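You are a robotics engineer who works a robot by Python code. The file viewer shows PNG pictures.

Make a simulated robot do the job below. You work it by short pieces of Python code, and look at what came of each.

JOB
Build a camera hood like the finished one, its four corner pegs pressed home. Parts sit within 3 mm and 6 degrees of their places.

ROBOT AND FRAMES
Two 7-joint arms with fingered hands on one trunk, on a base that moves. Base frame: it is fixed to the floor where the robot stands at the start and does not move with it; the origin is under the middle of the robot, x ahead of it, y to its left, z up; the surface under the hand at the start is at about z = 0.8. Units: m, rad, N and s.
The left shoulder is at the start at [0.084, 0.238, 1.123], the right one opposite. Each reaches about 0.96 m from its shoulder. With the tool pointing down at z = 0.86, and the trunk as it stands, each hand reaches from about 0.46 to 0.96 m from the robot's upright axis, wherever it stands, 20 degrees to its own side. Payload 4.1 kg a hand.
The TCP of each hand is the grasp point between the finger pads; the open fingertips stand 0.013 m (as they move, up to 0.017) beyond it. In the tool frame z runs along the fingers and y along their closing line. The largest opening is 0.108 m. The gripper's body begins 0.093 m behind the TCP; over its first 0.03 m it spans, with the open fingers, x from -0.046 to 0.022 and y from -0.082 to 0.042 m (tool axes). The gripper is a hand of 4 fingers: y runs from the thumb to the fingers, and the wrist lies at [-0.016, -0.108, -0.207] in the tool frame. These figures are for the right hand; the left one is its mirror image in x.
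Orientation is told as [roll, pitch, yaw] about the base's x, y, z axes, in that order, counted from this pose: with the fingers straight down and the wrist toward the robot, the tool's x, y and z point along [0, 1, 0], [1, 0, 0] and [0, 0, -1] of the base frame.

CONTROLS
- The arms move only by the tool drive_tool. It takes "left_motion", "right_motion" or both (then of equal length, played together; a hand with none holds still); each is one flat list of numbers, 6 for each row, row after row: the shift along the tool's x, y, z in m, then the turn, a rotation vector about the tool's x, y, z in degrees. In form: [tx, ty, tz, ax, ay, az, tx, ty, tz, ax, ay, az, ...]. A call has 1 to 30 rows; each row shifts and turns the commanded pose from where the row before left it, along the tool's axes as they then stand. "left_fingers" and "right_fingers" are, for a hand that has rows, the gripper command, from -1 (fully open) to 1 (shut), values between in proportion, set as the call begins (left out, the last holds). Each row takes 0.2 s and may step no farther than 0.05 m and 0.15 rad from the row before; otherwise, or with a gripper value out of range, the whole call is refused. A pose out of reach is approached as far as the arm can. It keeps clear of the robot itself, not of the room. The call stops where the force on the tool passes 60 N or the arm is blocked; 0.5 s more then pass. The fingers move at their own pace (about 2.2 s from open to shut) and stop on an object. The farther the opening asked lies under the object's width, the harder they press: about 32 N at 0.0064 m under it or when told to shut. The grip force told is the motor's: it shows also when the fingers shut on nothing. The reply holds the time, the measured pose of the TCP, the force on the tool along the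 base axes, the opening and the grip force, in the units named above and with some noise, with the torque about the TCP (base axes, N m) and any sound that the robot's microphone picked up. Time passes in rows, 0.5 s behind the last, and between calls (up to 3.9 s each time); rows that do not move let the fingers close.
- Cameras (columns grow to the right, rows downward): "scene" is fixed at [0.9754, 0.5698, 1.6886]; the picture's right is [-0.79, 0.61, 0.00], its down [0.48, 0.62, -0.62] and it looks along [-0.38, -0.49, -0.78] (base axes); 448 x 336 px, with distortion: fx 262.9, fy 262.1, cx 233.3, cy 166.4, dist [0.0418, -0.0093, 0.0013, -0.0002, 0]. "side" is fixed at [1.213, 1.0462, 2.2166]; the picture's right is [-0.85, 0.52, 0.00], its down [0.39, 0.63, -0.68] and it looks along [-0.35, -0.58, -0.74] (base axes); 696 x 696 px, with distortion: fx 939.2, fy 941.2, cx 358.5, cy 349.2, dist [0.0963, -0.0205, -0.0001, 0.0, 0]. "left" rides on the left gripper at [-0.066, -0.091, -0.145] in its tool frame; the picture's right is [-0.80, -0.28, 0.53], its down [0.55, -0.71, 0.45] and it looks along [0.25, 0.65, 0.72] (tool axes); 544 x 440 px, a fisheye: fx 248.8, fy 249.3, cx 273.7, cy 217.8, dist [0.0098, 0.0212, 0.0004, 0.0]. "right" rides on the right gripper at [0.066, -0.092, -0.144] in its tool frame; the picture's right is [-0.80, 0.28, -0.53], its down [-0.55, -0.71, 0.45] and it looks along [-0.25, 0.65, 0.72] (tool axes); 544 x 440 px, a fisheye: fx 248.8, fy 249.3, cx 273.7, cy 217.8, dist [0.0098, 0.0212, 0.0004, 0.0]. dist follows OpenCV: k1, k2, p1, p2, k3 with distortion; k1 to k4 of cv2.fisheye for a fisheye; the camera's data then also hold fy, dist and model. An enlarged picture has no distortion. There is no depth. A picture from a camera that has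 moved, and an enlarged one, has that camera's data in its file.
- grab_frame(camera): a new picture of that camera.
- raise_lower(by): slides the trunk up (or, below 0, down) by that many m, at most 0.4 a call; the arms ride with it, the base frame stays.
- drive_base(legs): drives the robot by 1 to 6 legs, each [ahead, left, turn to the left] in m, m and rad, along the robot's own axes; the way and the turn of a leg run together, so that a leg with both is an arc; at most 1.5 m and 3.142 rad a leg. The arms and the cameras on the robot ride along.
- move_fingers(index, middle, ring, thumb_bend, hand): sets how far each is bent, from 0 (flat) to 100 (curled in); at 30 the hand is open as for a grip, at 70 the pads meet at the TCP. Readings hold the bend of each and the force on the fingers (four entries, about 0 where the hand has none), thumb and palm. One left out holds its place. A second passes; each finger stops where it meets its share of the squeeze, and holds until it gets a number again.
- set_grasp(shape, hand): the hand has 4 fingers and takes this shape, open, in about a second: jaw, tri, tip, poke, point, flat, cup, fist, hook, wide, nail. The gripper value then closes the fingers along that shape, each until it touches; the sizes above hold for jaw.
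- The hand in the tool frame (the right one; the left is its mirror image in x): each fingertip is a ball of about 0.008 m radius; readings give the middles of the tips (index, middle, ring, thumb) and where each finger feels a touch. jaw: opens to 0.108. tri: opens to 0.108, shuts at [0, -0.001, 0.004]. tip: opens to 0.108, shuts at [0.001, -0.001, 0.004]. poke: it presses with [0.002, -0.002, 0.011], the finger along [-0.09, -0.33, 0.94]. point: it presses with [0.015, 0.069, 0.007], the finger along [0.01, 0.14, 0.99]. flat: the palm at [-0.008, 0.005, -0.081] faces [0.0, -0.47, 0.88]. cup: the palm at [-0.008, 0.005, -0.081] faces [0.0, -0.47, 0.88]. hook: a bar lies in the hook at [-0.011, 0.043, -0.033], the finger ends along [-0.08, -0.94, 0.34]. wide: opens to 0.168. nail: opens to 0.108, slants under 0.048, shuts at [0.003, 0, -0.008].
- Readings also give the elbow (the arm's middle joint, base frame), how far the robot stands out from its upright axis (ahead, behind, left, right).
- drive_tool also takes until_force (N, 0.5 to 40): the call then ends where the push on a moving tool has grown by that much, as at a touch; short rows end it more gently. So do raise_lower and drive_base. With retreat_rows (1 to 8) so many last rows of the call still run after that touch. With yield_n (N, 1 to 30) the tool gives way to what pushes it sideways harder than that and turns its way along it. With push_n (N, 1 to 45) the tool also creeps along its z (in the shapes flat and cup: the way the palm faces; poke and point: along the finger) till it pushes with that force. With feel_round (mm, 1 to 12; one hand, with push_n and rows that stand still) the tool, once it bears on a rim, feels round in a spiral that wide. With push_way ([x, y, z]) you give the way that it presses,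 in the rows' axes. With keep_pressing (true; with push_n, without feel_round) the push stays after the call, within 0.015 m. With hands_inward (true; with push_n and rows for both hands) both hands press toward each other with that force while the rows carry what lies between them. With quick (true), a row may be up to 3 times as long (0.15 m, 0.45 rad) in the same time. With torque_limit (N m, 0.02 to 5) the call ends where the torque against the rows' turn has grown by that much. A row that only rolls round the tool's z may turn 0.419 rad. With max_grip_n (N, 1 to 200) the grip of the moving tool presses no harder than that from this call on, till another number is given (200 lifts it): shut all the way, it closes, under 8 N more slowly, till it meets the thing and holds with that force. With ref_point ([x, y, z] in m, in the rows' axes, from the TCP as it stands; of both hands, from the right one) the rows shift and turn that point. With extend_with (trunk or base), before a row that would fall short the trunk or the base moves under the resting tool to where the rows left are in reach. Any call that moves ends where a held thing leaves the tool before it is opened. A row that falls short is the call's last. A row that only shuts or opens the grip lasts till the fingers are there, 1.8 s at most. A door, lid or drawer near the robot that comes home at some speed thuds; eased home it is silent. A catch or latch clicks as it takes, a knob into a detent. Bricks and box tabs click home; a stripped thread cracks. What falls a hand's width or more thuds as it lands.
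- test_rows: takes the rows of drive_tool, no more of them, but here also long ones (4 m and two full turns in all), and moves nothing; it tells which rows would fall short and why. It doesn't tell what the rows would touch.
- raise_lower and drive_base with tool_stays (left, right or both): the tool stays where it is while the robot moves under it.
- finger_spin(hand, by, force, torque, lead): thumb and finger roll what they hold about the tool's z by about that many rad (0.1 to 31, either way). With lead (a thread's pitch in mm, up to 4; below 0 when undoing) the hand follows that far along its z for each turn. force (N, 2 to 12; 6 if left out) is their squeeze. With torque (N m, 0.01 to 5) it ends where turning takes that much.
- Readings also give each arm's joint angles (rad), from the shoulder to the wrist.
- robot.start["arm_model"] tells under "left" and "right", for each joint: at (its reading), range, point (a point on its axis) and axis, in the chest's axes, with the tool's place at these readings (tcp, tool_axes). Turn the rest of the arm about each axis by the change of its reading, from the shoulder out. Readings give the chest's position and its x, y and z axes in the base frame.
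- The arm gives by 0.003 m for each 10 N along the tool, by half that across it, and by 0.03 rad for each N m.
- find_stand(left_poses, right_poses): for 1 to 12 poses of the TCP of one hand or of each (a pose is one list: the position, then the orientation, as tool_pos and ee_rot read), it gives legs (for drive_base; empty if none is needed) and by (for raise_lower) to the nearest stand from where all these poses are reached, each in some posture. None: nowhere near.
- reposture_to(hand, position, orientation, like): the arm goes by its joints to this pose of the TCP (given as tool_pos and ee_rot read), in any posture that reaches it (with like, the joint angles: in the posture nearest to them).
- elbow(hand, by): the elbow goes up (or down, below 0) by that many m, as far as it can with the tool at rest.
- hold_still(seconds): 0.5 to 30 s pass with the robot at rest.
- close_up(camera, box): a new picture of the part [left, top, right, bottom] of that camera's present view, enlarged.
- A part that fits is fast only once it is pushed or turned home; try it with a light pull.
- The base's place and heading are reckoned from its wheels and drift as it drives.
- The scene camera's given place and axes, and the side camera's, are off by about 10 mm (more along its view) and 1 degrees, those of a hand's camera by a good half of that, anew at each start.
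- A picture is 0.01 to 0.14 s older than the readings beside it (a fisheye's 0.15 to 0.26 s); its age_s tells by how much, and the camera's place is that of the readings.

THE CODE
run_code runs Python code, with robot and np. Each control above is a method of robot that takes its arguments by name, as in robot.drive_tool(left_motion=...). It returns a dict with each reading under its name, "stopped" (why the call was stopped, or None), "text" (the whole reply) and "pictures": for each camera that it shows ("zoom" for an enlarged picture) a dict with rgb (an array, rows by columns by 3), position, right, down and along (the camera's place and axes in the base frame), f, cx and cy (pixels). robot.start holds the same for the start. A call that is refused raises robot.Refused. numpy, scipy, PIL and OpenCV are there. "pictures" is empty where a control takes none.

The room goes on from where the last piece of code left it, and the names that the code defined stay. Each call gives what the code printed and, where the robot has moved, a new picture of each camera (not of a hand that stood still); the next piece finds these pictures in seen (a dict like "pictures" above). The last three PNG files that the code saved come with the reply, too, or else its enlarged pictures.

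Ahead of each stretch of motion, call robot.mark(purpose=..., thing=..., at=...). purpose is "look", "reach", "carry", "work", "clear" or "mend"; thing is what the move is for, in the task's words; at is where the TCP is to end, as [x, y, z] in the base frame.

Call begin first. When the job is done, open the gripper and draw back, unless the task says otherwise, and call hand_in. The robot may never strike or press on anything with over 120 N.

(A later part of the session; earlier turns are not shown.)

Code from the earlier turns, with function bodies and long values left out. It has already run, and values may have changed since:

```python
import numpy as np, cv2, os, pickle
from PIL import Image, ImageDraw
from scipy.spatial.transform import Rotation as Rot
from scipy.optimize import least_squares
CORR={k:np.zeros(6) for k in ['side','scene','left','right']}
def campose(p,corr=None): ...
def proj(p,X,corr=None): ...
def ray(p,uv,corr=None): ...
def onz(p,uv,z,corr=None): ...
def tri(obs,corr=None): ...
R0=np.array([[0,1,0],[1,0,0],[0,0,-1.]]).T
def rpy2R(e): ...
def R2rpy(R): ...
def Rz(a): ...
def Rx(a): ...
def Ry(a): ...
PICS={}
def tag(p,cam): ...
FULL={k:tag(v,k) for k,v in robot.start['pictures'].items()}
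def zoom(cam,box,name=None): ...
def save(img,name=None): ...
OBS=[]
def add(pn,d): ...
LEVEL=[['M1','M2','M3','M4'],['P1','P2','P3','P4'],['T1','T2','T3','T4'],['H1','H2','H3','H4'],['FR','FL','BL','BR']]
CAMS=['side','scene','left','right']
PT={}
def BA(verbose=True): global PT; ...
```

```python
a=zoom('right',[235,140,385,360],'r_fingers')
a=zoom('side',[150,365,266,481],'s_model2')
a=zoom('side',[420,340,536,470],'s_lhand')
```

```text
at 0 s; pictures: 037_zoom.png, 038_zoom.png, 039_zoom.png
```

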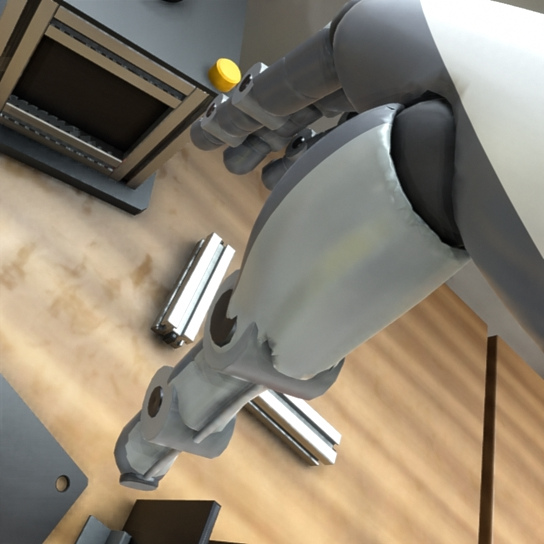

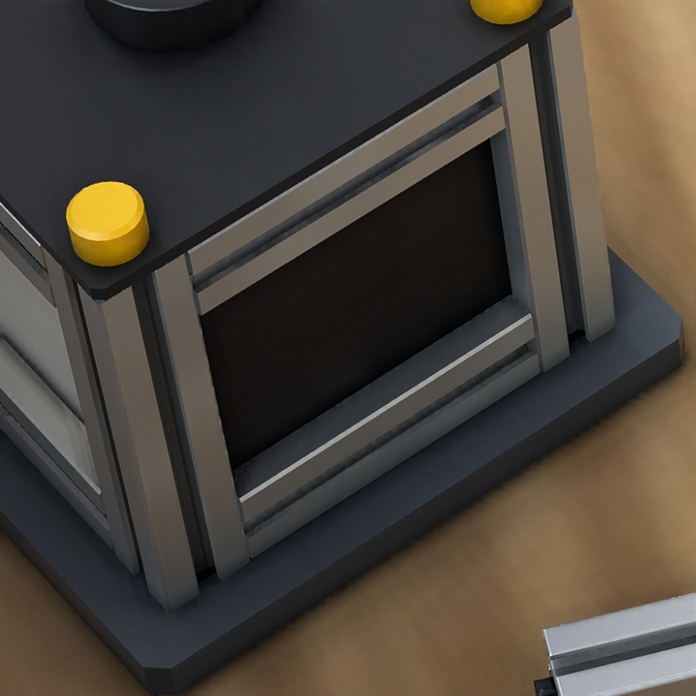

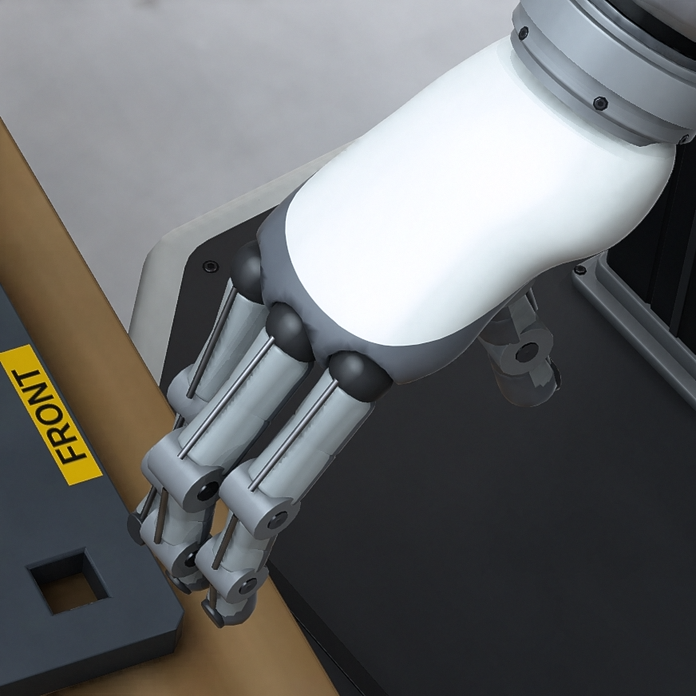

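```python
def dist(a,b): return np.round(np.linalg.norm(a-b)*1000,1)
def poly(name,P):
    P=np.array(P); print(name,'c',P.mean(0),[dist(P[i],P[(i+1)%len(P)]) for i in range(len(P))],[np.round(np.degrees(np.arctan2(*(P[(i+1)%len(P)]-P[i])[[1,0]])),1) for i in range(len(P))])
poly('post',onz(PICS['s_posts2'],[(84,167),(163,150),(185,195),(105,213)],0.9696))
poly('socket',onz(PICS['s_base'],[(503,373),(548,358),(567,395),(521,409)],0.8223))
poly('base',onz(PICS['s_base'],[(55,215),(452,97),(627,415),(209,551)],0.8223))
poly('rail',onz(PICS['s_rail1'],[(123,321),(460,172),(511,248),(171,405)],0.838))
poly('lid',onz(PICS['s_lid'],[(79,172),(529,113),(624,444),(148,511)],0.812))
poly('ring',onz(PICS['s_lid'],[(266,273),(421,273)],0.83))
poly('lidhole',onz(PICS['s_lid'],[(167,472),(197,472)],0.812))
poly('peg',onz(PICS['s_rail1'],[(201,118),(279,118)],0.83))
poly('bore',onz(PICS['s_posts2'],[(121,182),(147,182)],0.9696))
# panel corners
for nm,a,b in [('A_top_far',(367,477),(388,90)),('A_top_near',(578,423),(253,460)),('A_bot_far',(379,612),(275,87)),('A_bot_near',(583,559),(141,369))]:
    print(nm,tri([(PICS['s_posts'],a),(PICS['r_panels'],b)]))
p=PICS['r_panels']
for uv in [(388,92),(461,154),(535,214),(253,460),(358,534)]: print(onz(p,uv,0.92))
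p=PICS['r_posts']
for uv in [(172,144),(214,177),(256,210),(295,243),(100,345),(157,388),(212,427),(265,464)]: print(onz(p,uv,0.92))
```

```text
post c [ 0.5941 -0.5284  0.9696] [np.float64(29.5), np.float64(28.8), np.float64(29.7), np.float64(29.2)] [np.float64(168.1), np.float64(79.6), np.float64(-11.2), np.float64(-100.8)]
socket c [0.5461 0.2256 0.8223] [np.float64(22.5), np.float64(22.1), np.float64(22.5), np.float64(21.4)] [np.float64(170.1), np.float64(77.7), np.float64(-11.8), np.float64(-102.4)]
base c [0.6003 0.1438 0.8223] [np.float64(202.3), np.float64(202.4), np.float64(200.5), np.float64(202.8)] [np.float64(169.2), np.float64(78.7), np.float64(-10.7), np.float64(-100.7)]
rail c [0.6588 0.4209 0.838 ] [np.float64(107.9), np.float64(27.5), np.float64(108.7), np.float64(28.8)] [np.float64(174.1), np.float64(84.7), np.float64(-5.2), np.float64(-96.9)]
lid c [ 0.5304 -0.1267  0.812 ] [np.float64(168.2), np.float64(169.5), np.float64(168.3), np.float64(169.8)] [np.float64(158.5), np.float64(68.9), np.float64(-21.3), np.float64(-111.1)]
ring c [ 0.5313 -0.1255  0.83  ] [np.float64(55.2), np.float64(55.2)] [np.float64(147.9), np.float64(-32.1)]
lidhole c [ 0.6202 -0.0877  0.812 ] [np.float64(10.5), np.float64(10.5)] [np.float64(147.9), np.float64(-32.1)]
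peg c [0.6429 0.3609 0.83  ] [np.float64(22.3), np.float64(22.3)] [np.float64(147.9), np.float64(-32.1)]
bore c [ 0.5944 -0.528   0.9696] [np.float64(9.4), np.float64(9.4)] [np.float64(147.9), np.float64(-32.1)]
A_top_far (array([ 0.5806, -0.2788,  0.9115]), [0.00035642188664127315, 0.00035642188664152094])
A_top_near (array([ 0.4618, -0.2584,  0.9098]), [0.0007242554818898355, 0.0007242554818898141])
A_bot_far (array([ 0.5809, -0.2766,  0.8125]), [0.0004025080926070451, 0.00040250809260712107])
A_bot_near (array([ 0.4626, -0.255 ,  0.8113]), [0.00016613401017336228, 0.0001661340101735405])
[[ 0.578  -0.2736  0.92  ]]
[[ 0.5692 -0.3175  0.92  ]]
[[ 0.5609 -0.3635  0.92  ]]
[[ 0.4637 -0.2527  0.92  ]]
[[ 0.4552 -0.2984  0.92  ]]
[[ 0.5764 -0.2722  0.92  ]]
[[ 0.569  -0.3169  0.92  ]]
[[ 0.5613 -0.3636  0.92  ]]
[[ 0.5523 -0.409   0.92  ]]
[[ 0.4648 -0.2532  0.92  ]]
[[ 0.4555 -0.2982  0.92  ]]
[[ 0.447  -0.3434  0.92  ]]
[[ 0.4386 -0.3892  0.92  ]]
at 0 s; pictures: none, as the robot has not moved
```

```python
RA={'a':[(407,100),(634,45),(649,94),(420,150)],'b':[(390,289),(620,211),(642,261),(409,341)],'c':[(52,282),(283,196),(305,244),(72,331)],'d':[(188,368),(256,360),(271,584),(199,592)],'e':[(427,414),(493,399),(553,619),(483,636)]}
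for k,v in RA.items(): poly(k,onz(PICS['s_rails'],v,0.838))
poly('g',onz(PICS['s_posts'],[(51,480),(100,470),(149,592),(97,604)],0.838))
a=zoom('side',[160,240,276,356],'s_rails2')
print(robot.grab_frame(camera='right').keys())
def fs(hand,poses):
    r=robot.find_stand(**{hand+'_poses':[list(map(float,p)) for p in poses]}); print(r['text'] if isinstance(r,dict) else r)
y=np.radians
fs('right',[[0.42,-0.494,0.94,0,0,y(79)],[0.593,-0.528,0.94,0,0,y(79)],[0.546,0.225,0.94,0,0,y(79)],[0.683,0.199,0.94,0,0,y(79)],[0.52,0.088,0.94,0,0,y(79)],[0.42,-0.494,1.1,0,0,y(79)],[0.683,0.199,1.1,0,0,y(79)]])
```

```text
a c [0.813  0.1259 0.838 ] [np.float64(108.1), np.float64(29.1), np.float64(107.9), np.float64(29.1)] [np.float64(164.8), np.float64(74.1), np.float64(-15.3), np.float64(-105.5)]
b c [0.8637 0.208  0.838 ] [np.float64(108.1), np.float64(28.7), np.float64(108.4), np.float64(28.7)] [np.float64(170.2), np.float64(80.4), np.float64(-9.8), np.float64(-100.3)]
c c [0.9878 0.1226 0.838 ] [np.float64(107.6), np.float64(28.6), np.float64(107.4), np.float64(28.1)] [np.float64(172.9), np.float64(84.1), np.float64(-7.3), np.float64(-95.5)]
d c [1.0146 0.2303 0.838 ] [np.float64(29.4), np.float64(108.9), np.float64(29.7), np.float64(108.5)] [np.float64(155.7), np.float64(67.6), np.float64(-25.0), np.float64(-112.5)]
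e c [0.9301 0.3063 0.838 ] [np.float64(28.9), np.float64(108.6), np.float64(29.4), np.float64(108.7)] [np.float64(162.7), np.float64(75.0), np.float64(-17.0), np.float64(-105.2)]
g c [ 0.6948 -0.3896  0.838 ] [np.float64(28.0), np.float64(106.7), np.float64(29.0), np.float64(107.4)] [np.float64(165.4), np.float64(78.7), np.float64(-13.1), np.float64(-101.9)]
dict_keys(['stopped', 'text', 'taken', 'pictures'])
legs: [[0.15, 0.0, 0.0]]
by: 0.0
at 0 s; pictures: scene, side, 040_zoom.png
```

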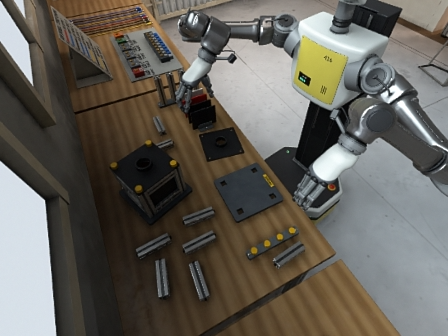

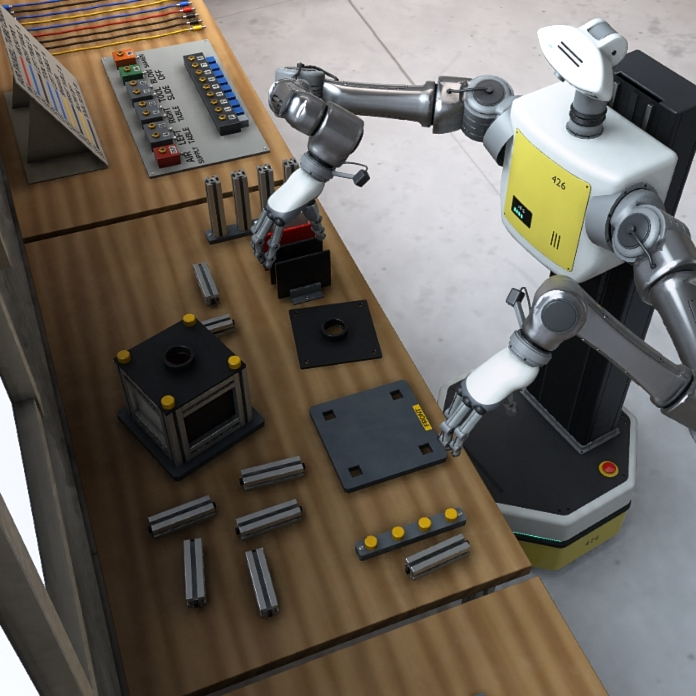

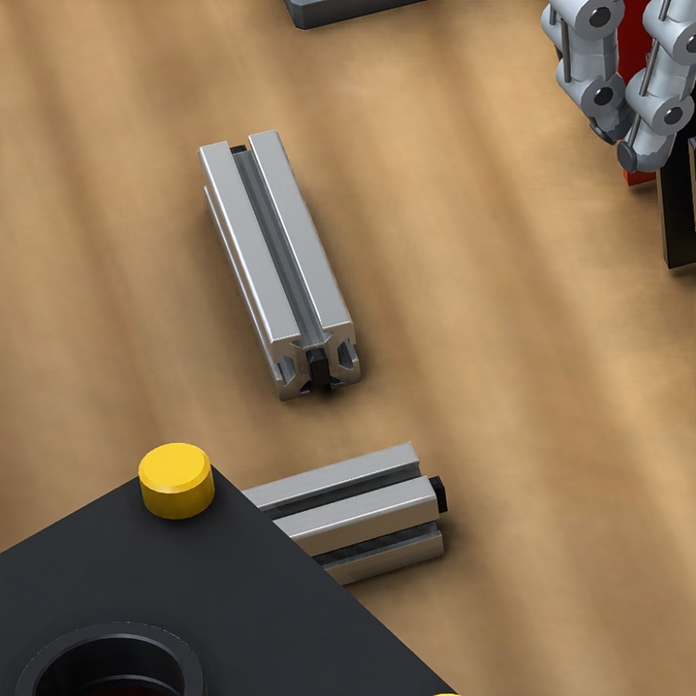

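```python
AM=robot.start['arm_model']
def fk(hand,q,allpts=False):
    m=AM[hand]; R=np.eye(3); t=np.zeros(3); pts=[]
    for i in range(7):
        p=np.array(m['point'][i]); a=np.array(m['axis'][i]); a=a/np.linalg.norm(a)
        pts.append(R@p+t)
        Ri=cv2.Rodrigues(a*(q[i]-m['at'][i]))[0]
        t=t+R@(p-Ri@p); R=R@Ri
    P=R@np.array(m['tcp'])+t; A=R@np.array(m['tool_axes']).T
    return (P,A,pts) if allpts else (P,A)
CH=np.array(robot.start['chest position'])
for h in ['left','right']:
    P,A=fk(h,robot.start[h+'_joint angles']); print(P+CH,robot.start[h+'_tool_pos']); print(A)
def ik(hand,P,R,q0,ch,w=0.002):
    lo,hi=np.array(AM[hand]['range']).T
    def f(q):
        p,A=fk(hand,q); return np.r_[(p+ch-P),0.2*cv2.Rodrigues(A@R.T)[0].ravel(),w*(q-q0)]
    s=least_squares(f,np.clip(q0,lo+0.06,hi-0.06),bounds=(lo+0.05,hi-0.05),max_nfev=60)
    return s.x,np.linalg.norm(s.fun[:6])
print(onz(FULL['side'],[(370,290),(530,565),(225,35)],0.805))
print(onz(FULL['side'],[(636,490),(625,520),(525,545),(445,385),(465,440)],0.22))
rng=np.random.default_rng(0)
POS={'right':{'T1':(0.42,-0.494,0.94,79),'T4':(0.593,-0.528,0.94,79),'FL':(0.546,0.225,0.94,79),'BL':(0.683,0.199,0.94,79),'BLhi':(0.683,0.199,1.08,79),'BL-11':(0.683,0.199,.94,-11),'FR':(0.52,0.088,0.94,79),
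 'panA':(0.52,-0.27,0.89,79),'panD':(0.49,-0.41,0.89,79),'front':(0.533,0.157,0.92,-11),'frontlow':(0.533,0.157,0.825,-11),'back':(0.67,0.13,0.92,-11),'backhi':(0.67,0.13,1.06,-11),'left':(0.614,0.212,0.92,79),'lefthi':(0.614,0.212,1.06,79),'right':(0.588,0.075,0.825,79),'g':(0.695,-0.39,0.82,-13),'h':(0.76,-0.27,0.82,80),'lid':(0.53,-0.127,0.82,-21),'lid69':(0.53,-0.127,0.82,69),'lidtop':(0.6,0.143,0.98,-11),'a':(0.813,0.126,0.82,75),'c':(0.988,0.123,0.82,83)},
 'left':{'a':(0.813,0.126,0.82,-105),'b':(0.864,0.208,0.82,-100),'c':(0.988,0.123,0.82,-97),'d':(1.015,0.23,0.82,-23),'e':(0.93,0.306,0.82,-16),'f':(0.659,0.421,0.82,-96),'front':(0.533,0.157,0.95,-11),'frontlow':(0.533,0.157,0.825,-11),'back':(0.67,0.13,0.825,-11),'left':(0.614,0.212,0.825,-101),'right':(0.588,0.075,0.95,-101),'P1':(0.595,0.37,0.83,-11),'P4':(0.741,0.343,0.83,-11),'FR':(0.52,0.088,0.97,-45)}}
import time
t0=time.time()
for h in POS:
    q00=np.array(robot.start[h+'_joint angles'])
    for n,(x,yy,z,yaw) in POS[h].items():
        row=[]
        for dx in [0,0.05,0.1,0.15,0.2,0.25]:
            q,e=ik(h,np.array([x,yy,z]),Rz(yaw)@R0,q00,CH+[dx,0,0]); row.append(int(e*1000))
        print(h,n,row)
print(time.time()-t0)
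```

```text
[0.56   0.3718 1.0687] [0.5622, 0.3719, 1.0615]
[[-0.0013  1.      0.0063]
 [ 1.      0.0013  0.0012]
 [ 0.0012  0.0063 -1.    ]]
[ 0.6022 -0.1368  1.0714] [0.6051, -0.1359, 1.0643]
[[ 0.0003  1.      0.0073]
 [ 1.     -0.0003  0.0007]
 [ 0.0007  0.0073 -1.    ]]
[[ 0.3949 -0.2017  0.805 ]
 [ 0.5282  0.5071  0.805 ]
 [ 0.1747 -1.3361  0.805 ]]
[[-0.1158  0.2578  0.22  ]
 [-0.0308  0.3088  0.22  ]
 [ 0.2226  0.2352  0.22  ]
 [ 0.0881 -0.2815  0.22  ]
 [ 0.1557 -0.0966  0.22  ]]
right T1 [13, 13, 16, 216, 216, 219]
right T4 [52, 29, 18, 11, 8, 9]
right FL [30, 12, 0, 0, 0, 0]
right BL [79, 61, 43, 25, 7, 0]
right BLhi [91, 72, 54, 34, 15, 0]
right BL-11 [0, 0, 0, 0, 0, 0]
right FR [27, 9, 0, 0, 0, 0]
right panA [48, 75, 69, 64, 69, 104]
right panD [129, 132, 8, 5, 4, 177]
right front [0, 0, 0, 0, 0, 0]
right frontlow [0, 0, 0, 0, 0, 0]
right back [0, 0, 0, 0, 0, 0]
right backhi [0, 0, 0, 0, 0, 0]
right left [53, 35, 17, 0, 0, 0]
right lefthi [63, 45, 25, 6, 0, 0]
right right [41, 24, 8, 0, 0, 0]
right g [0, 0, 0, 0, 0, 0]
right h [1, 4, 8, 13, 19, 25]
right lid [0, 0, 0, 1, 16, 30]
right lid69 [0, 0, 0, 0, 1, 31]
right lidtop [0, 0, 0, 0, 0, 0]
right a [110, 91, 73, 55, 38, 21]
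right c [156, 120, 155, 135, 116, 98]
left a [28, 0, 0, 0, 0, 0]
left b [58, 26, 0, 0, 0, 0]
left c [135, 101, 68, 35, 3, 0]
left d [81, 44, 8, 0, 0, 0]
left e [19, 0, 0, 0, 0, 0]
left f [0, 0, 0, 0, 0, 0]
left front [0, 38, 75, 109, 141, 173]
left frontlow [0, 0, 9, 39, 64, 84]
left back [0, 0, 0, 0, 2, 9]
left left [0, 0, 0, 0, 0, 12]
left right [0, 0, 0, 0, 12, 43]
left P1 [0, 0, 0, 0, 0, 0]
left P4 [0, 0, 0, 0, 0, 0]
left FR [0, 20, 54, 87, 118, 149]
20.508445024490356
at 0 s; pictures: none, as the robot has not moved
```

```python
def rodb(a,th):
    K=np.array([[0,-a[2],a[1]],[a[2],0,-a[0]],[-a[1],a[0],0]])
    return np.eye(3)+np.sin(th)[:,None,None]*K+(1-np.cos(th))[:,None,None]*(K@K)
def fkb(hand,Q):
    m=AM[hand]; n=len(Q); R=np.tile(np.eye(3),(n,1,1)); t=np.zeros((n,3)); pts=[];axs=[]
    for i in range(7):
        p=np.array(m['point'][i]); a=np.array(m['axis'][i]); a=a/np.linalg.norm(a)
        pts.append(R@p+t); axs.append(R@a)
        Ri=rodb(a,Q[:,i]-m['at'][i])
        t=t+np.einsum('nij,nj->ni',R,p-Ri@p); R=R@Ri
    return R@np.array(m['tcp'])+t, R@np.array(m['tool_axes']).T, np.stack(pts,1), np.stack(axs,1)
def ikb(hand,P,R,Q0,ch,it=60,mg=0.06):
    lo,hi=np.array(AM[hand]['range']).T; lo=lo+mg; hi=hi-mg; Q=np.clip(Q0,lo,hi)
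    for k in range(it):
        p,A,pts,axs=fkb(hand,Q)
        e=np.c_[P-ch-p,0.2*Rot.from_matrix(R@A.transpose(0,2,1)).as_rotvec()]
        J=np.concatenate([np.cross(axs,p[:,None]-pts),0.2*axs],2).transpose(0,2,1)
        for rep in range(2):
            dq=np.einsum('nji,nj->ni',J,np.linalg.solve(J@J.transpose(0,2,1)+1e-4*np.eye(6),e[...,None])[...,0])
            blk=((Q<=lo+1e-9)&(dq<0))|((Q>=hi-1e-9)&(dq>0))
            if rep==0: J=J*(~blk)[:,None,:]
        s=np.maximum(1,np.abs(dq).max(1)/0.3)[:,None]
        Q=np.clip(Q+dq/s,lo,hi)
    return Q,np.linalg.norm(e,axis=1),pts+ch
def sols(hand,P,R,ch,n=60):
    lo,hi=np.array(AM[hand]['range']).T
    Q,e,pts=ikb(hand,np.array(P),R,rng.uniform(lo,hi,(n,7)),ch)
    ok=e<5e-4; sg=1 if hand=='left' else -1
    ok&=(pts[:,3,2]>0.93)
    return Q[ok],pts[ok]
def marg(hand,Q):
    lo,hi=np.array(AM[hand]['range']).T; return np.minimum(Q-lo,hi-Q).min(1)
t0=time.time()
for h in POS:
    for n,(x,yy,z,yaw) in POS[h].items():
        row=[]
        for dx in [0,0.1,0.2]:
            Q,pts=sols(h,[x,yy,z],Rz(yaw)@R0,CH+[dx,0,0]); 
            s=''
            for sg in (1,-1):
                k=np.sign(Q[:,5])==sg
                s+=('%.2f'%marg(h,Q[k]).max() if k.any() else '----')+' '
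            row.append(s)
        print(h,n.ljust(9),yaw,' | '.join(row))
print(time.time()-t0)
```

```text
right T1        79 0.69 0.53  | 0.38 0.37  | 0.32 0.21 
right T4        79 0.65 0.55  | 0.76 0.57  | 0.59 0.43 
right FL        79 0.46 0.79  | 0.43 0.51  | 0.47 0.44 
right BL        79 0.54 0.69  | 0.56 0.83  | 0.44 0.55 
right BLhi      79 0.65 0.71  | 0.49 0.87  | 0.46 0.61 
right BL-11     -11 0.49 0.52  | 0.55 0.57  | 0.55 0.57 
right FR        79 0.30 0.43  | 0.30 0.36  | 0.26 0.15 
right panA      79 0.75 0.37  | 0.44 0.09  | 0.19 ---- 
right panD      79 0.84 0.52  | 0.64 0.29  | 0.43 0.18 
right front     -11 0.62 0.18  | 0.26 0.35  | 0.39 0.18 
right frontlow  -11 0.55 0.47  | 0.48 0.32  | 0.32 0.07 
right back      -11 0.67 0.64  | 0.67 0.60  | 0.58 0.34 
right backhi    -11 0.67 0.77  | 0.61 0.64  | 0.64 0.37 
right left      79 0.58 0.76  | 0.39 0.68  | 0.32 0.43 
right lefthi    79 0.55 0.70  | 0.30 0.71  | 0.45 0.43 
right right     79 0.53 0.68  | 0.20 0.40  | 0.43 0.26 
right g         -13 0.79 0.70  | 0.65 0.39  | 0.36 0.27 
right h         80 0.62 0.75  | 1.03 0.92  | 0.92 0.56 
right lid       -21 0.45 0.15  | 0.19 ----  | ---- ---- 
right lid69     69 0.50 0.31  | 0.25 0.13  | ---- ---- 
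right lidtop    -11 0.71 0.69  | 0.38 0.46  | 0.33 0.26 
right a         75 ---- ----  | 0.71 0.75  | 0.43 0.81 
right c         83 ---- ----  | ---- ----  | ---- ---- 
left a         -105 ---- ----  | 0.71 0.70  | 0.93 0.82 
left b         -100 ---- ----  | 0.21 0.54  | 0.84 0.73 
left c         -97 ---- ----  | ---- ----  | ---- ---- 
left d         -23 ---- ----  | ---- ----  | 0.22 1.17 
left e         -16 ---- ----  | 0.37 1.08  | 0.17 0.82 
left f         -96 0.63 0.50  | 0.82 0.58  | 0.72 0.57 
left front     -11 0.35 0.06  | ---- ----  | ---- ---- 
left frontlow  -11 0.37 0.13  | 0.06 ----  | ---- ---- 
left back      -11 0.74 0.59  | 0.51 0.27  | 0.18 ---- 
left left      -101 0.95 0.66  | 0.82 0.48  | 0.51 0.17 
left right     -101 0.97 0.67  | 0.65 0.35  | 0.36 0.15 
left P1        -11 0.50 0.41  | 0.43 0.28  | 0.20 0.15 
left P4        -11 0.23 0.87  | 0.47 0.52  | 0.50 0.25 
left FR        -45 0.29 0.14  | 0.16 ----  | ---- ---- 
17.080565690994263
at 0 s; pictures: none, as the robot has not moved
```

```python
from scipy.spatial.transform import Slerp
ST=dict(robot.start); LOG=[]
def pose(h,st=None):
    st=st or ST; return np.array(st[h+'_tool_pos']),rpy2R(st[h+'_ee_rot'])
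def upd(r):
    global ST
    if 'right_tool_pos' in r or 'left_tool_pos' in r:
        ST={**ST,**{k:v for k,v in r.items() if k!='pictures'}}; LOG.append({k:v for k,v in r.items() if k!='pictures'})
    return r
def mkpath(p0,R0_,wps,step=0.04,astep=0.13,rad=0.05,ease=True,n=None):
    # polyline with rounded corners; orientation is slerped between the waypoints
    P=[np.array(p0,float)]+[np.array(w[0],float) for w in wps]; Rs=[R0_]
    for w in wps: Rs.append(w[1] if w[1] is not None else Rs[-1])
    sl=Slerp(np.arange(len(P)),Rot.from_matrix(np.array(Rs)))
    L=[np.linalg.norm(P[i+1]-P[i])+1e-9 for i in range(len(P)-1)]
    rads=rad if hasattr(rad,'__len__') else [rad]*len(P)
    pts=[];us=[]; cur=P[0]; cu=0
    for i in range(1,len(P)):
        if i<len(P)-1:
            r=rads[i-1]; a=min(r/L[i-1],0.5 if i>1 else 0.9); b=min(r/L[i],0.5 if i<len(P)-2 else 0.9)
            A=P[i]+(P[i-1]-P[i])*a; B=P[i]+(P[i+1]-P[i])*b
            for t in np.linspace(0,1,60,endpoint=False): pts.append(cur+(A-cur)*t); us.append(cu+(i-a-cu)*t)
            for t in np.linspace(0,1,60,endpoint=False):
                pts.append((1-t)**2*A+2*t*(1-t)*P[i]+t*t*B); us.append((1-t)**2*(i-a)+2*t*(1-t)*i+t*t*(i+b))
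            cur=B; cu=i+b
        else:
            for t in np.linspace(0,1,61): pts.append(cur+(P[i]-cur)*t); us.append(cu+(i-cu)*t)
    pts=np.array(pts); us=np.clip(us,0,len(P)-1); RR=sl(us)
    ds=np.maximum(np.linalg.norm(np.diff(pts,axis=0),axis=1)/step,(RR[:-1].inv()*RR[1:]).magnitude()/astep)+1e-12
    s=np.r_[0,np.cumsum(ds)]; T=s[-1]
    N=int(np.ceil(T+(1.6 if ease and T>1 else 0)-1e-6)); N=max(N,1)
    if n: N=max(N,n)
    w=np.ones(N)
    if ease and N>=3:
        w[0]=0.55; w[-1]=0.35
        if N>=5: w[1]=0.85; w[-2]=0.7
    while (w/w.sum()*T).max()>1.1: N+=1; w=np.insert(w,len(w)//2,1)
    sk=np.cumsum(w)/w.sum()*T
    out=np.c_[[np.interp(sk,s,pts[:,j]) for j in range(3)]].T
    return list(zip(out,sl(np.interp(sk,s,us)).as_matrix()))
def torows(p,R,path):
    rows=[]
    for q,Q in path:
        rows+=list(R.T@(q-p))+list(np.degrees(Rot.from_matrix(R.T@Q).as_rotvec())); p,R=q,Q
    return [float(round(v,6)) for v in rows]
def brief(r,h):
    s=f"t={r.get('t')} stop={r.get('stopped')} pos={r[h+'_tool_pos']} rot={np.round(np.degrees(r[h+'_ee_rot']),2)} F={r[h+'_wrist_force']} T={r[h+'_ft_torque']} open={r[h+'_opening']} grip={r[h+'_finger_force']}"
    known=('t:','left_','right_','trunk','robot x','stands','chest')
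    ex=[l for l in r['text'].split('\n') if l and not l.startswith(known)]
    print(s,*ex)
def go(h,wps,fingers=None,test=False,step=0.04,astep=0.13,rad=0.05,ease=True,n=None,tail=0,start=None,**kw):
    p,R=start or pose(h); rows=torows(p,R,mkpath(p,R,wps,step,astep,rad,ease,n))+[0.]*6*tail
    if test:
        r=robot.test_rows(**{h+'_motion':rows}); print(len(rows)//6,'rows:',r['text']); return r
    a={h+'_motion':rows,**kw}
    if fingers is not None: a[h+'_fingers']=float(fingers)
    r=upd(robot.drive_tool(**a)); brief(r,h); return r
def Y(a): return Rz(a)@R0
def testseq(h,seq):
    p,R=pose(h); r=robot.test_rows(**{h+'_motion':torows(p,R,[(np.array(a,float),b) for a,b in seq])}); print(r['text'])
testseq('right',[((0.59,-0.38,1.06),Y(30)),((0.595,-0.53,1.01),Y(79)),((0.595,-0.53,0.94),Y(79)),((0.595,-0.53,1.09),Y(79)),((0.683,0.2,1.09),Y(79)),((0.683,0.2,0.94),Y(79)),((0.683,0.2,1.02),Y(79)),((0.535,-0.517,1.02),Y(79)),((0.535,-0.517,0.94),Y(79))])
```

```text
right hand would fall short: row 1, 2, 3, 4, 5, 6, 7, 8, 9 (row 1: joint 7 at its end (1 is at the shoulder); short by 0.049 m and 0.105 rad; another posture of the arm reaches the last pose; with extend_with the robot looks for a place from which the rows are in reach)
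right fingertips at the last pose, as now bent (base frame): [[0.536, -0.457, 0.937], [0.555, -0.46, 0.937], [0.573, -0.463, 0.941], [0.529, -0.58, 0.939]]
at 0 s; pictures: scene, side
```

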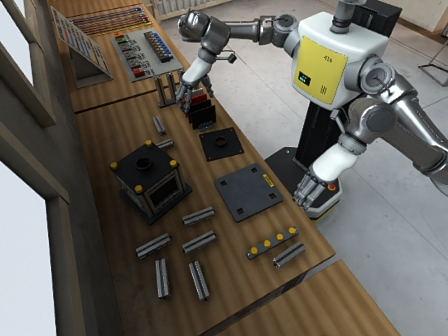

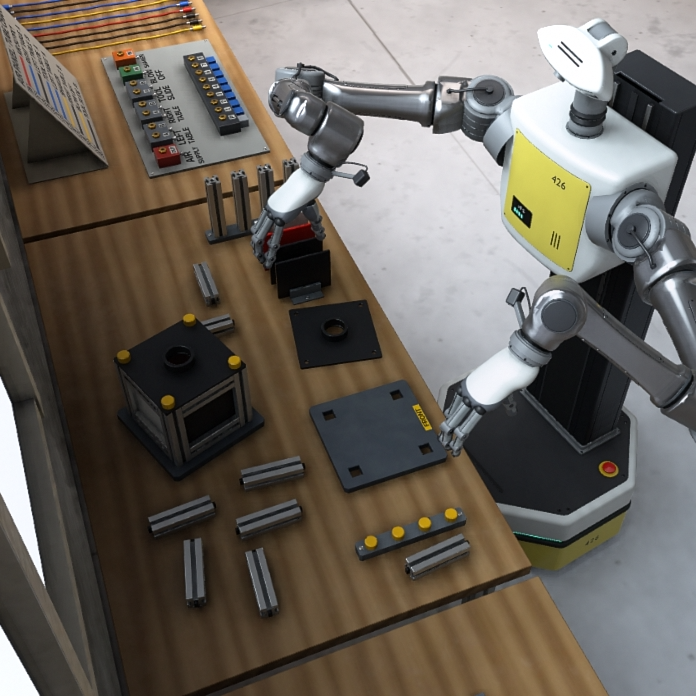

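```python
q0=np.array(ST['right_joint angles'])
Q,pts=sols('right',[0.595,-0.535,1.06],Y(79),CH,n=400)
k=np.argsort(np.abs(Q-q0).sum(1))
HP=np.array([[0,0.07,0.012],[0,-0.07,0.012],[-0.04,0.07,0],[0.066,-0.092,-0.144],[0,0,0]])
seenq=[]
for i in k:
    if Q[i,5]>0: continue
    if any(np.abs(Q[i]-s).max()<0.25 for s in seenq): continue
    seenq.append(Q[i])
    T=np.linspace(0,1,21)[:,None]; P,A,pp,_=fkb('right',q0+(Q[i]-q0)*T); P=P+CH
    hp=P[:,None]+np.einsum('nij,kj->nki',A,HP)
    d=(P[-1]-P[0]); d/=np.linalg.norm(d); dev=np.linalg.norm(np.cross(P-P[0],d),axis=1).max()
    print(np.round(Q[i],2),'elbow',np.round(pts[i,3],2),'marg %.2f'%marg('right',Q[i:i+1])[0],'minz %.3f'%hp[:,:,2].min(),'dev %.2f'%dev,'maxx %.2f'%hp[:,:,0].max())
print(CH)
# option without a flip
testseq('right',[((0.595,-0.53,1.03),Y(-101)),((0.595,-0.53,0.94),Y(-101)),((0.595,-0.53,1.09),Y(-101)),((0.683,0.2,1.09),Y(-11)),((0.683,0.2,0.94),Y(-11)),((0.683,0.2,1.02),Y(-11)),((0.42,-0.49,1.02),Y(-101)),((0.42,-0.49,0.94),Y(-101)),((0.42,-0.49,1.09),Y(-101)),((0.52,0.09,1.09),Y(-11)),((0.52,0.09,.94),Y(-11))])
```

```text
[ 1.99  0.75  2.51  0.79 -1.99 -1.85 -2.2 ] elbow [ 0.41 -0.37  1.31] marg 0.06 minz 1.010 dev 0.80 maxx 0.71
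[ 1.16  1.44 -0.74  1.2   2.18 -1.73 -1.17] elbow [ 0.26 -0.57  1.19] marg 0.28 minz 1.041 dev 0.45 maxx 0.89
[ 1.34  1.48 -1.04  1.18  2.31 -1.65 -1.24] elbow [ 0.26 -0.57  1.22] marg 0.36 minz 1.038 dev 0.45 maxx 0.90
[ 1.03  1.36 -0.45  1.21  2.04 -1.83 -1.1 ] elbow [ 0.27 -0.57  1.15] marg 0.18 minz 1.044 dev 0.47 maxx 0.88
[ 1.53  1.5  -1.35  1.17  2.42 -1.59 -1.31] elbow [ 0.26 -0.56  1.24] marg 0.42 minz 1.035 dev 0.44 maxx 0.91
[ 1.76  1.48 -1.73  1.14  2.57 -1.53 -1.41] elbow [ 0.26 -0.55  1.27] marg 0.30 minz 1.032 dev 0.43 maxx 0.92
[ 1.94  1.44 -2.05  1.1   2.71 -1.49 -1.51] elbow [ 0.27 -0.53  1.3 ] marg 0.15 minz 1.027 dev 0.42 maxx 0.93
[0.005  0.0016 1.1197]
every row is in reach
right fingertips at the last pose, as now bent (base frame): [[0.581, 0.086, 0.937], [0.578, 0.067, 0.937], [0.575, 0.049, 0.941], [0.458, 0.093, 0.939]]
at 0 s; pictures: scene, side
```

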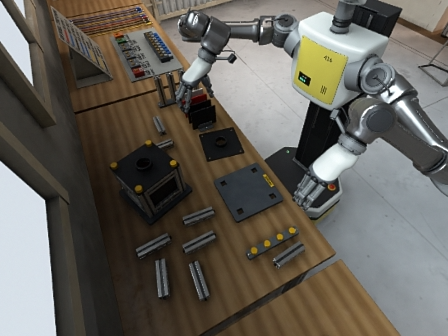

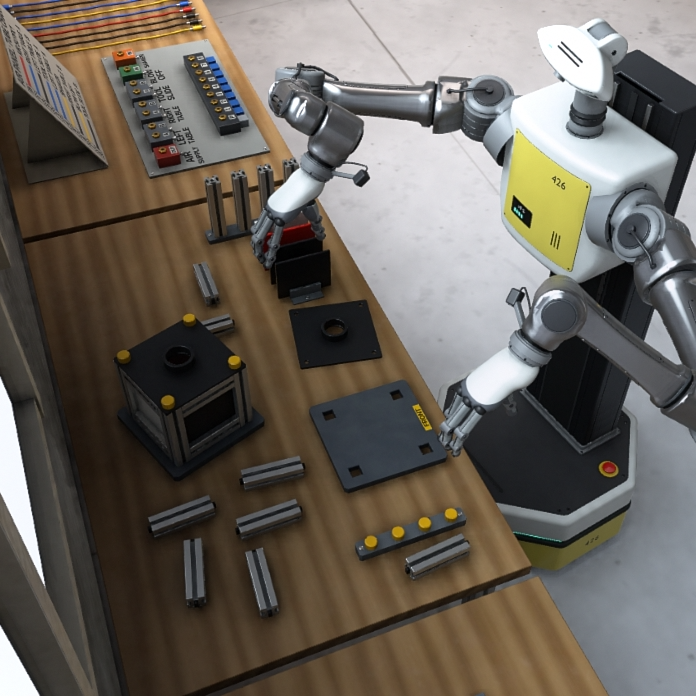

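```python
def gv(op): return float(np.clip(1-2*op/0.108,-1,1))
def go2(W,fingers={},test=False,**kw):
    N=max(len(mkpath(*pose(h),w)) for h,w in W.items()); a={}
    for h,w in W.items():
        p,R=pose(h); a[h+'_motion']=torows(p,R,mkpath(p,R,w,n=N))
    if test: print(N,robot.test_rows(**a)['text']); return
    for h,v in fingers.items(): a[h+'_fingers']=float(v)
    r=upd(robot.drive_tool(**a,**kw))
    for h in W: brief(r,h)
    return r
W={'right':[((0.597,-0.535,1.025),Y(-101))],'left':[((0.660,0.425,0.96),Y(-80)),((0.660,0.425,0.89),Y(-96))]}
go2(W,test=True)
```

```text
16 every row is in reach
left fingertips at the last pose, as now bent (base frame): [[0.644, 0.364, 0.888], [0.663, 0.362, 0.888], [0.681, 0.359, 0.892], [0.673, 0.484, 0.89]]
right fingertips at the last pose, as now bent (base frame): [[0.593, -0.598, 1.022], [0.574, -0.595, 1.022], [0.556, -0.592, 1.026], [0.6, -0.475, 1.025]]
at 0 s; pictures: scene, side
```

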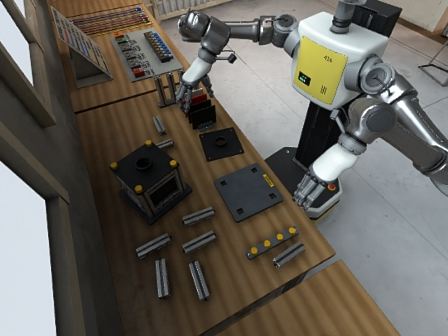

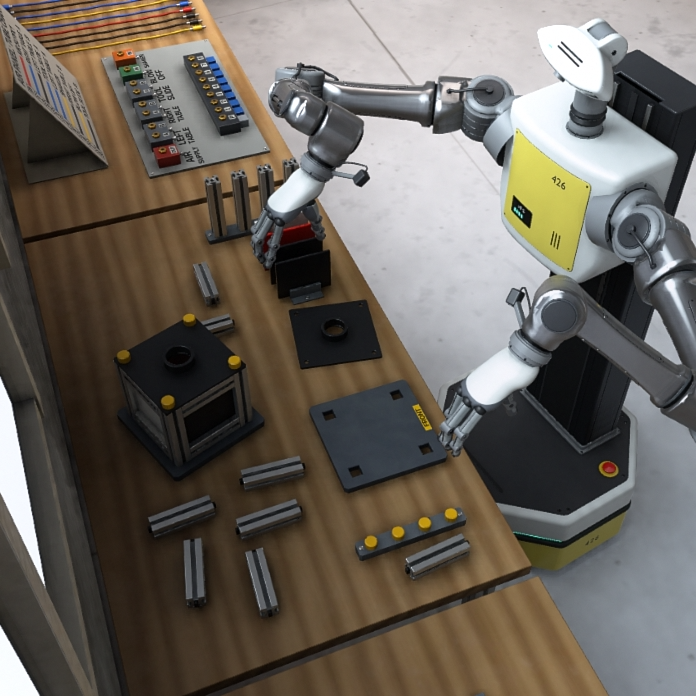

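```python
robot.mark(purpose='reach',thing='first post',at=[0.597,-0.535,1.025])
r=upd(robot.set_grasp(shape='tri',hand='right')); print(r['text'])
r=upd(robot.set_grasp(shape='tri',hand='left'))
r=go2(W,fingers={'right':gv(0.052),'left':gv(0.048)})
print(r['text']); print(r['pictures'].keys())
```

```text
t: 0.9
left_tool_pos: [0.562, 0.3717, 1.0613]
left_ee_rot: [-0.001, 0.001, 0.0]
left_wrist_force: [0.2, -0.1, 0.2]
left_ft_torque: [0.07, -0.02, 0.02]
left_opening: 0.1077
left_finger_force: 0.1
left_shape: jaw
left_bend: [30.0, 30.0, 30.0, 30.0]
left_finger forces: [0.0, 0.1, 0.0, 0.1, 0.1, 0.0]
left_fingertips: [[-0.0081, 0.0611, 0.0043], [0.0099, 0.0613, 0.0033], [0.0289, 0.0615, 0.0005], [0.0068, -0.0608, 0.0017]]
left_joint angles: [0.698, 1.314, -0.173, 2.265, 1.236, -1.667, 0.902]
left_elbow: [0.2419, 0.588, 1.0865]
right_tool_pos: [0.6048, -0.1359, 1.0647]
right_ee_rot: [-0.001, 0.0, 0.002]
right_wrist_force: [0.1, 0.7, -0.1]
right_ft_torque: [0.02, -0.02, -0.04]
right_opening: 0.1052
right_finger_force: 0.1
right_shape: tri
right_bend: [30.0, 30.0, 94.0, 31.0]
right_finger forces: [0.0, 0.0, 0.1, 0.1, 0.0, 0.0]
right_fingertips: [[0.0101, 0.0604, 0.0033], [-0.0095, 0.0617, 0.0039], [-0.0272, -0.0092, -0.0577], [-0.0072, -0.0602, 0.0014]]
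right_joint angles: [1.365, 0.955, -0.73, 1.854, -2.011, 1.733, -2.117]
right_elbow: [0.403, -0.4553, 1.158]
trunk travel left (down, up): [-0.625, 0.315]
robot x, y, heading: [0.0005, 0.0015, -0.0]
stands out: [0.687, 0.289, 0.668, 0.532]
chest position: [0.0049, 0.0016, 1.1197]
chest axes: [[1.0, 0.0, -0.0039], [0.0, 1.0, -0.0008], [0.0039, 0.0008, 1.0]]
t=6.2 stop=None pos=[0.5962, -0.5348, 1.0241] rot=[  -0.06    0.29 -101.24] F=[0.5, 0.1, 0.7] T=[-0.01, -0.02, -0.01] open=0.0518 grip=0.0 left joints allow a turn about the tool's z of: [1.745, -4.014] right joints allow a turn about the tool's z of: [1.396, -1.571]
t=6.2 stop=None pos=[0.6602, 0.4239, 0.8926] rot=[  0.23   0.06 -96.14] F=[0.5, 0.1, 0.4] T=[0.0, -0.02, -0.03] open=0.048 grip=0.1 left joints allow a turn about the tool's z of: [1.745, -4.014] right joints allow a turn about the tool's z of: [1.396, -1.571]
t: 6.2
left_tool_pos: [0.6602, 0.4239, 0.8926]
left_ee_rot: [0.004, 0.001, -1.678]
left_wrist_force: [0.5, 0.1, 0.4]
left_ft_torque: [0.0, -0.02, -0.03]
left_opening: 0.048
left_finger_force: 0.1
left_shape: tri
left_bend: [52.0, 52.0, 95.0, 52.0]
left_finger forces: [0.1, 0.0, 0.0, 0.1, 0.1, 0.0]
left_fingertips: [[-0.0085, 0.0318, 0.004], [0.0093, 0.032, 0.0041], [0.0268, -0.0078, -0.0598], [0.0037, -0.0324, 0.0038]]
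left_joint angles: [0.908, 0.984, -0.387, 1.211, 1.772, -1.805, -1.309]
left_elbow: [0.3437, 0.5044, 1.0385]
right_tool_pos: [0.5962, -0.5348, 1.0241]
right_ee_rot: [-0.001, 0.005, -1.767]
right_wrist_force: [0.5, 0.1, 0.7]
right_ft_torque: [-0.01, -0.02, -0.01]
right_opening: 0.0518
right_finger_force: 0.0
right_shape: tri
right_bend: [51.0, 51.0, 95.0, 49.0]
right_finger forces: [0.0, 0.1, 0.0, 0.0, 0.0, 0.0]
right_fingertips: [[0.0088, 0.0344, 0.0043], [-0.0094, 0.0326, 0.0038], [-0.0275, -0.0081, -0.06], [-0.0025, -0.0334, 0.0035]]
right_joint angles: [1.559, 1.421, -1.405, 1.395, -1.906, 1.913, -1.197]
right_elbow: [0.2878, -0.5496, 1.2414]
left joints allow a turn about the tool's z of: [1.745, -4.014]
right joints allow a turn about the tool's z of: [1.396, -1.571]
trunk travel left (down, up): [-0.625, 0.315]
robot x, y, heading: [0.0005, 0.0015, -0.0]
stands out: [0.736, 0.289, 0.589, 0.623]
chest position: [0.0043, 0.0002, 1.1195]
chest axes: [[1.0, 0.0, -0.0043], [0.0, 1.0, 0.0001], [0.0043, -0.0001, 1.0]]
dict_keys([])
at 6 s; pictures: scene, right, left, side
```

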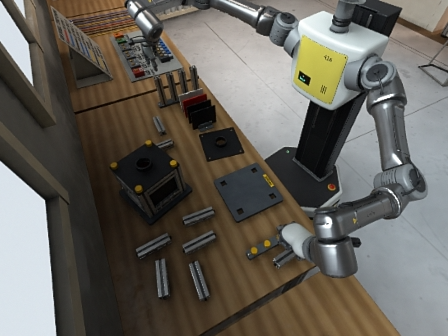

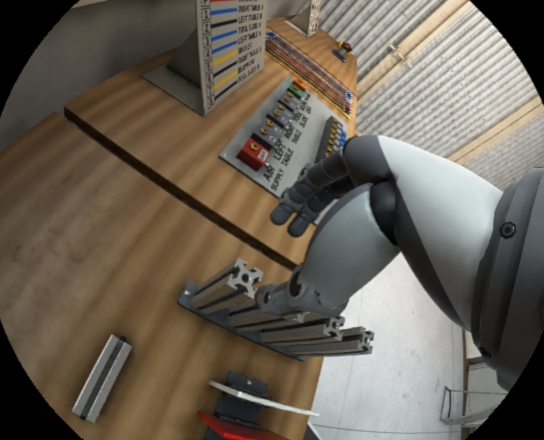

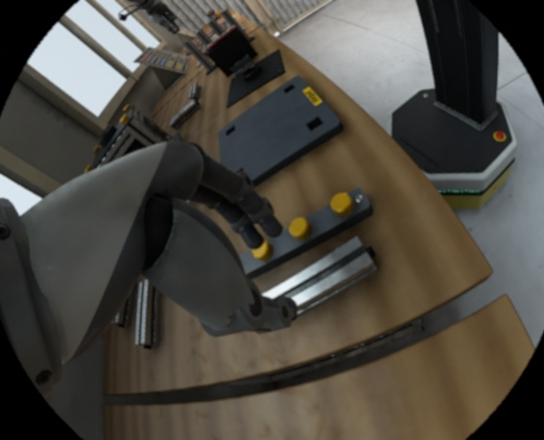

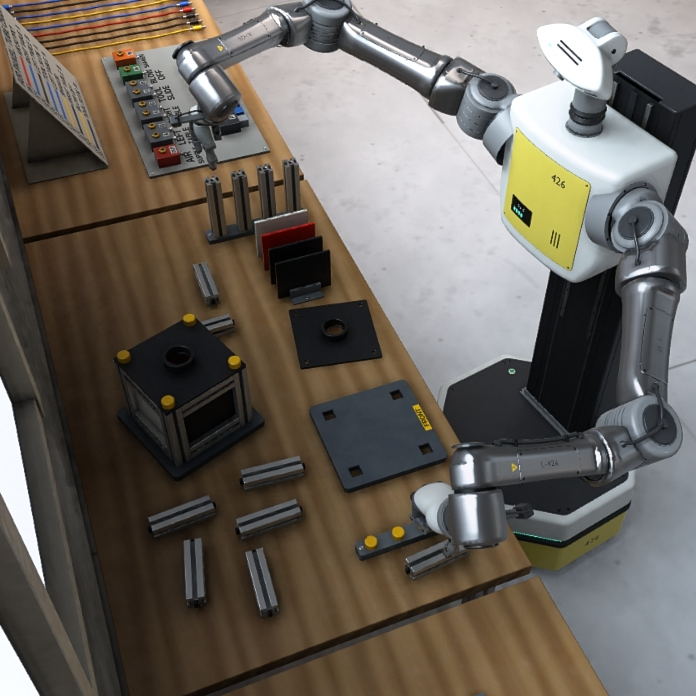

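```python
def camrel(p,h,st=None):
    P,R=pose(h,st); Rc=np.array([p['right'],p['down'],p['along']]).T
    return R.T@(p['position']-P), R.T@Rc
for h in ['left','right']:
    print(h,*camrel(FULL[h],h,robot.start)); print(h,*camrel(seen[h],h))
def show(p,pts=None,segs=None,name=None,scale=1):
    im=Image.fromarray(p['rgb']).convert('RGB')
    if scale!=1: im=im.resize((im.width*scale,im.height*scale),Image.BICUBIC)
    d=ImageDraw.Draw(im); S=lambda u:(u+0.5)*scale-0.5
    o,R=campose(p)
    for k,X in (pts or {}).items():
        if (np.array(X)-o)@R[:,2]<=0: continue
        u,v=S(proj(p,X)[0]); d.line([u-4,v,u+4,v],fill=(255,0,255)); d.line([u,v-4,u,v+4],fill=(255,0,255)); d.text((u+5,v+2),k,fill=(0,255,0))
    for s in (segs or []):
        col=s[2] if len(s)>2 else (0,255,0)
        U=S(proj(p,np.linspace(s[0],s[1],12 if 'model' in p else 2))); d.line([tuple(u) for u in U],fill=col)
    return save(np.array(im),name)
a=zoom('right',[170,245,290,330],'r1_post'); show(a,PT)
a=zoom('right',[280,300,390,375],'r1_post2'); show(a,PT)
a=zoom('right',[60,320,330,440],'r1_low'); show(a,PT)
```

```text
left [-0.0663 -0.0897 -0.1465] [[-0.7988  0.5482  0.2479]
 [-0.2835 -0.7065  0.6485]
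 [ 0.5306  0.4478  0.7197]]
left [-0.0656 -0.0917 -0.1449] [[-0.7978  0.5487  0.25  ]
 [-0.283  -0.7068  0.6484]
 [ 0.5324  0.4466  0.7192]]
right [ 0.0649 -0.0916 -0.1445] [[-0.7982 -0.5481 -0.2503]
 [ 0.2819 -0.7069  0.6487]
 [-0.5325  0.4472  0.7186]]
right [ 0.0646 -0.0887 -0.1458] [[-0.7971 -0.5499 -0.2493]
 [ 0.284  -0.706   0.6488]
 [-0.5328  0.4464  0.7189]]
at 6 s; pictures: v0001.png, v0002.png, v0003.png
```

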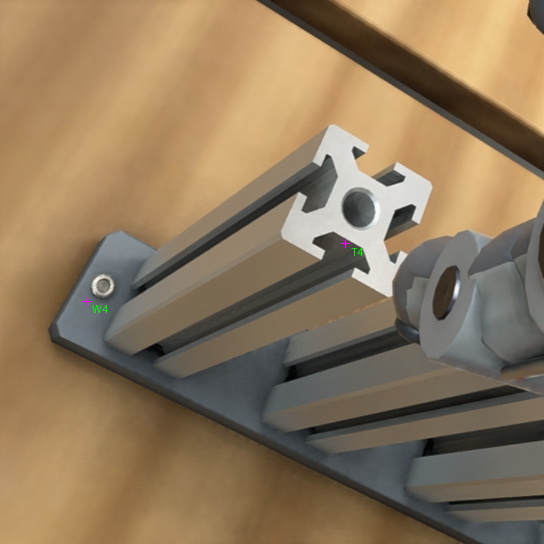

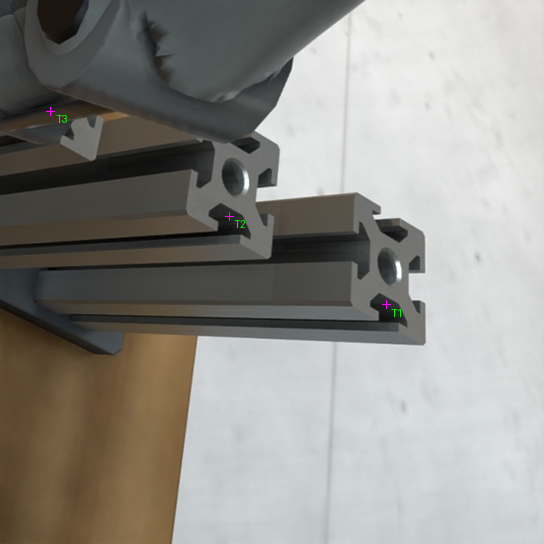

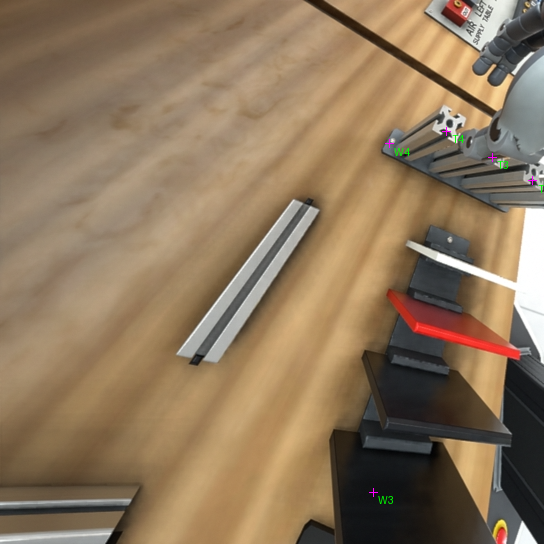

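```python
add('r1_post',dict(T4=(361,208),W4=(102,285)))
add('r1_post2',dict(T2=(236,178),T1=(390,266)))
a=zoom('left',[245,175,385,330],'l1_pegs'); show(a,PT)
a=zoom('left',[210,40,350,190],'l1_base'); show(a,PT)
a=zoom('side',[195,150,345,310],'s1_rack'); show(a,PT)
print(camrel(PICS['r1_post'],'right')[0],camrel(PICS['l1_pegs'],'left')[0])
```

```text
[ 0.0646 -0.0887 -0.1458] [-0.0656 -0.0917 -0.1449]
at 6 s; pictures: v0004.png, v0005.png, v0006.png
```

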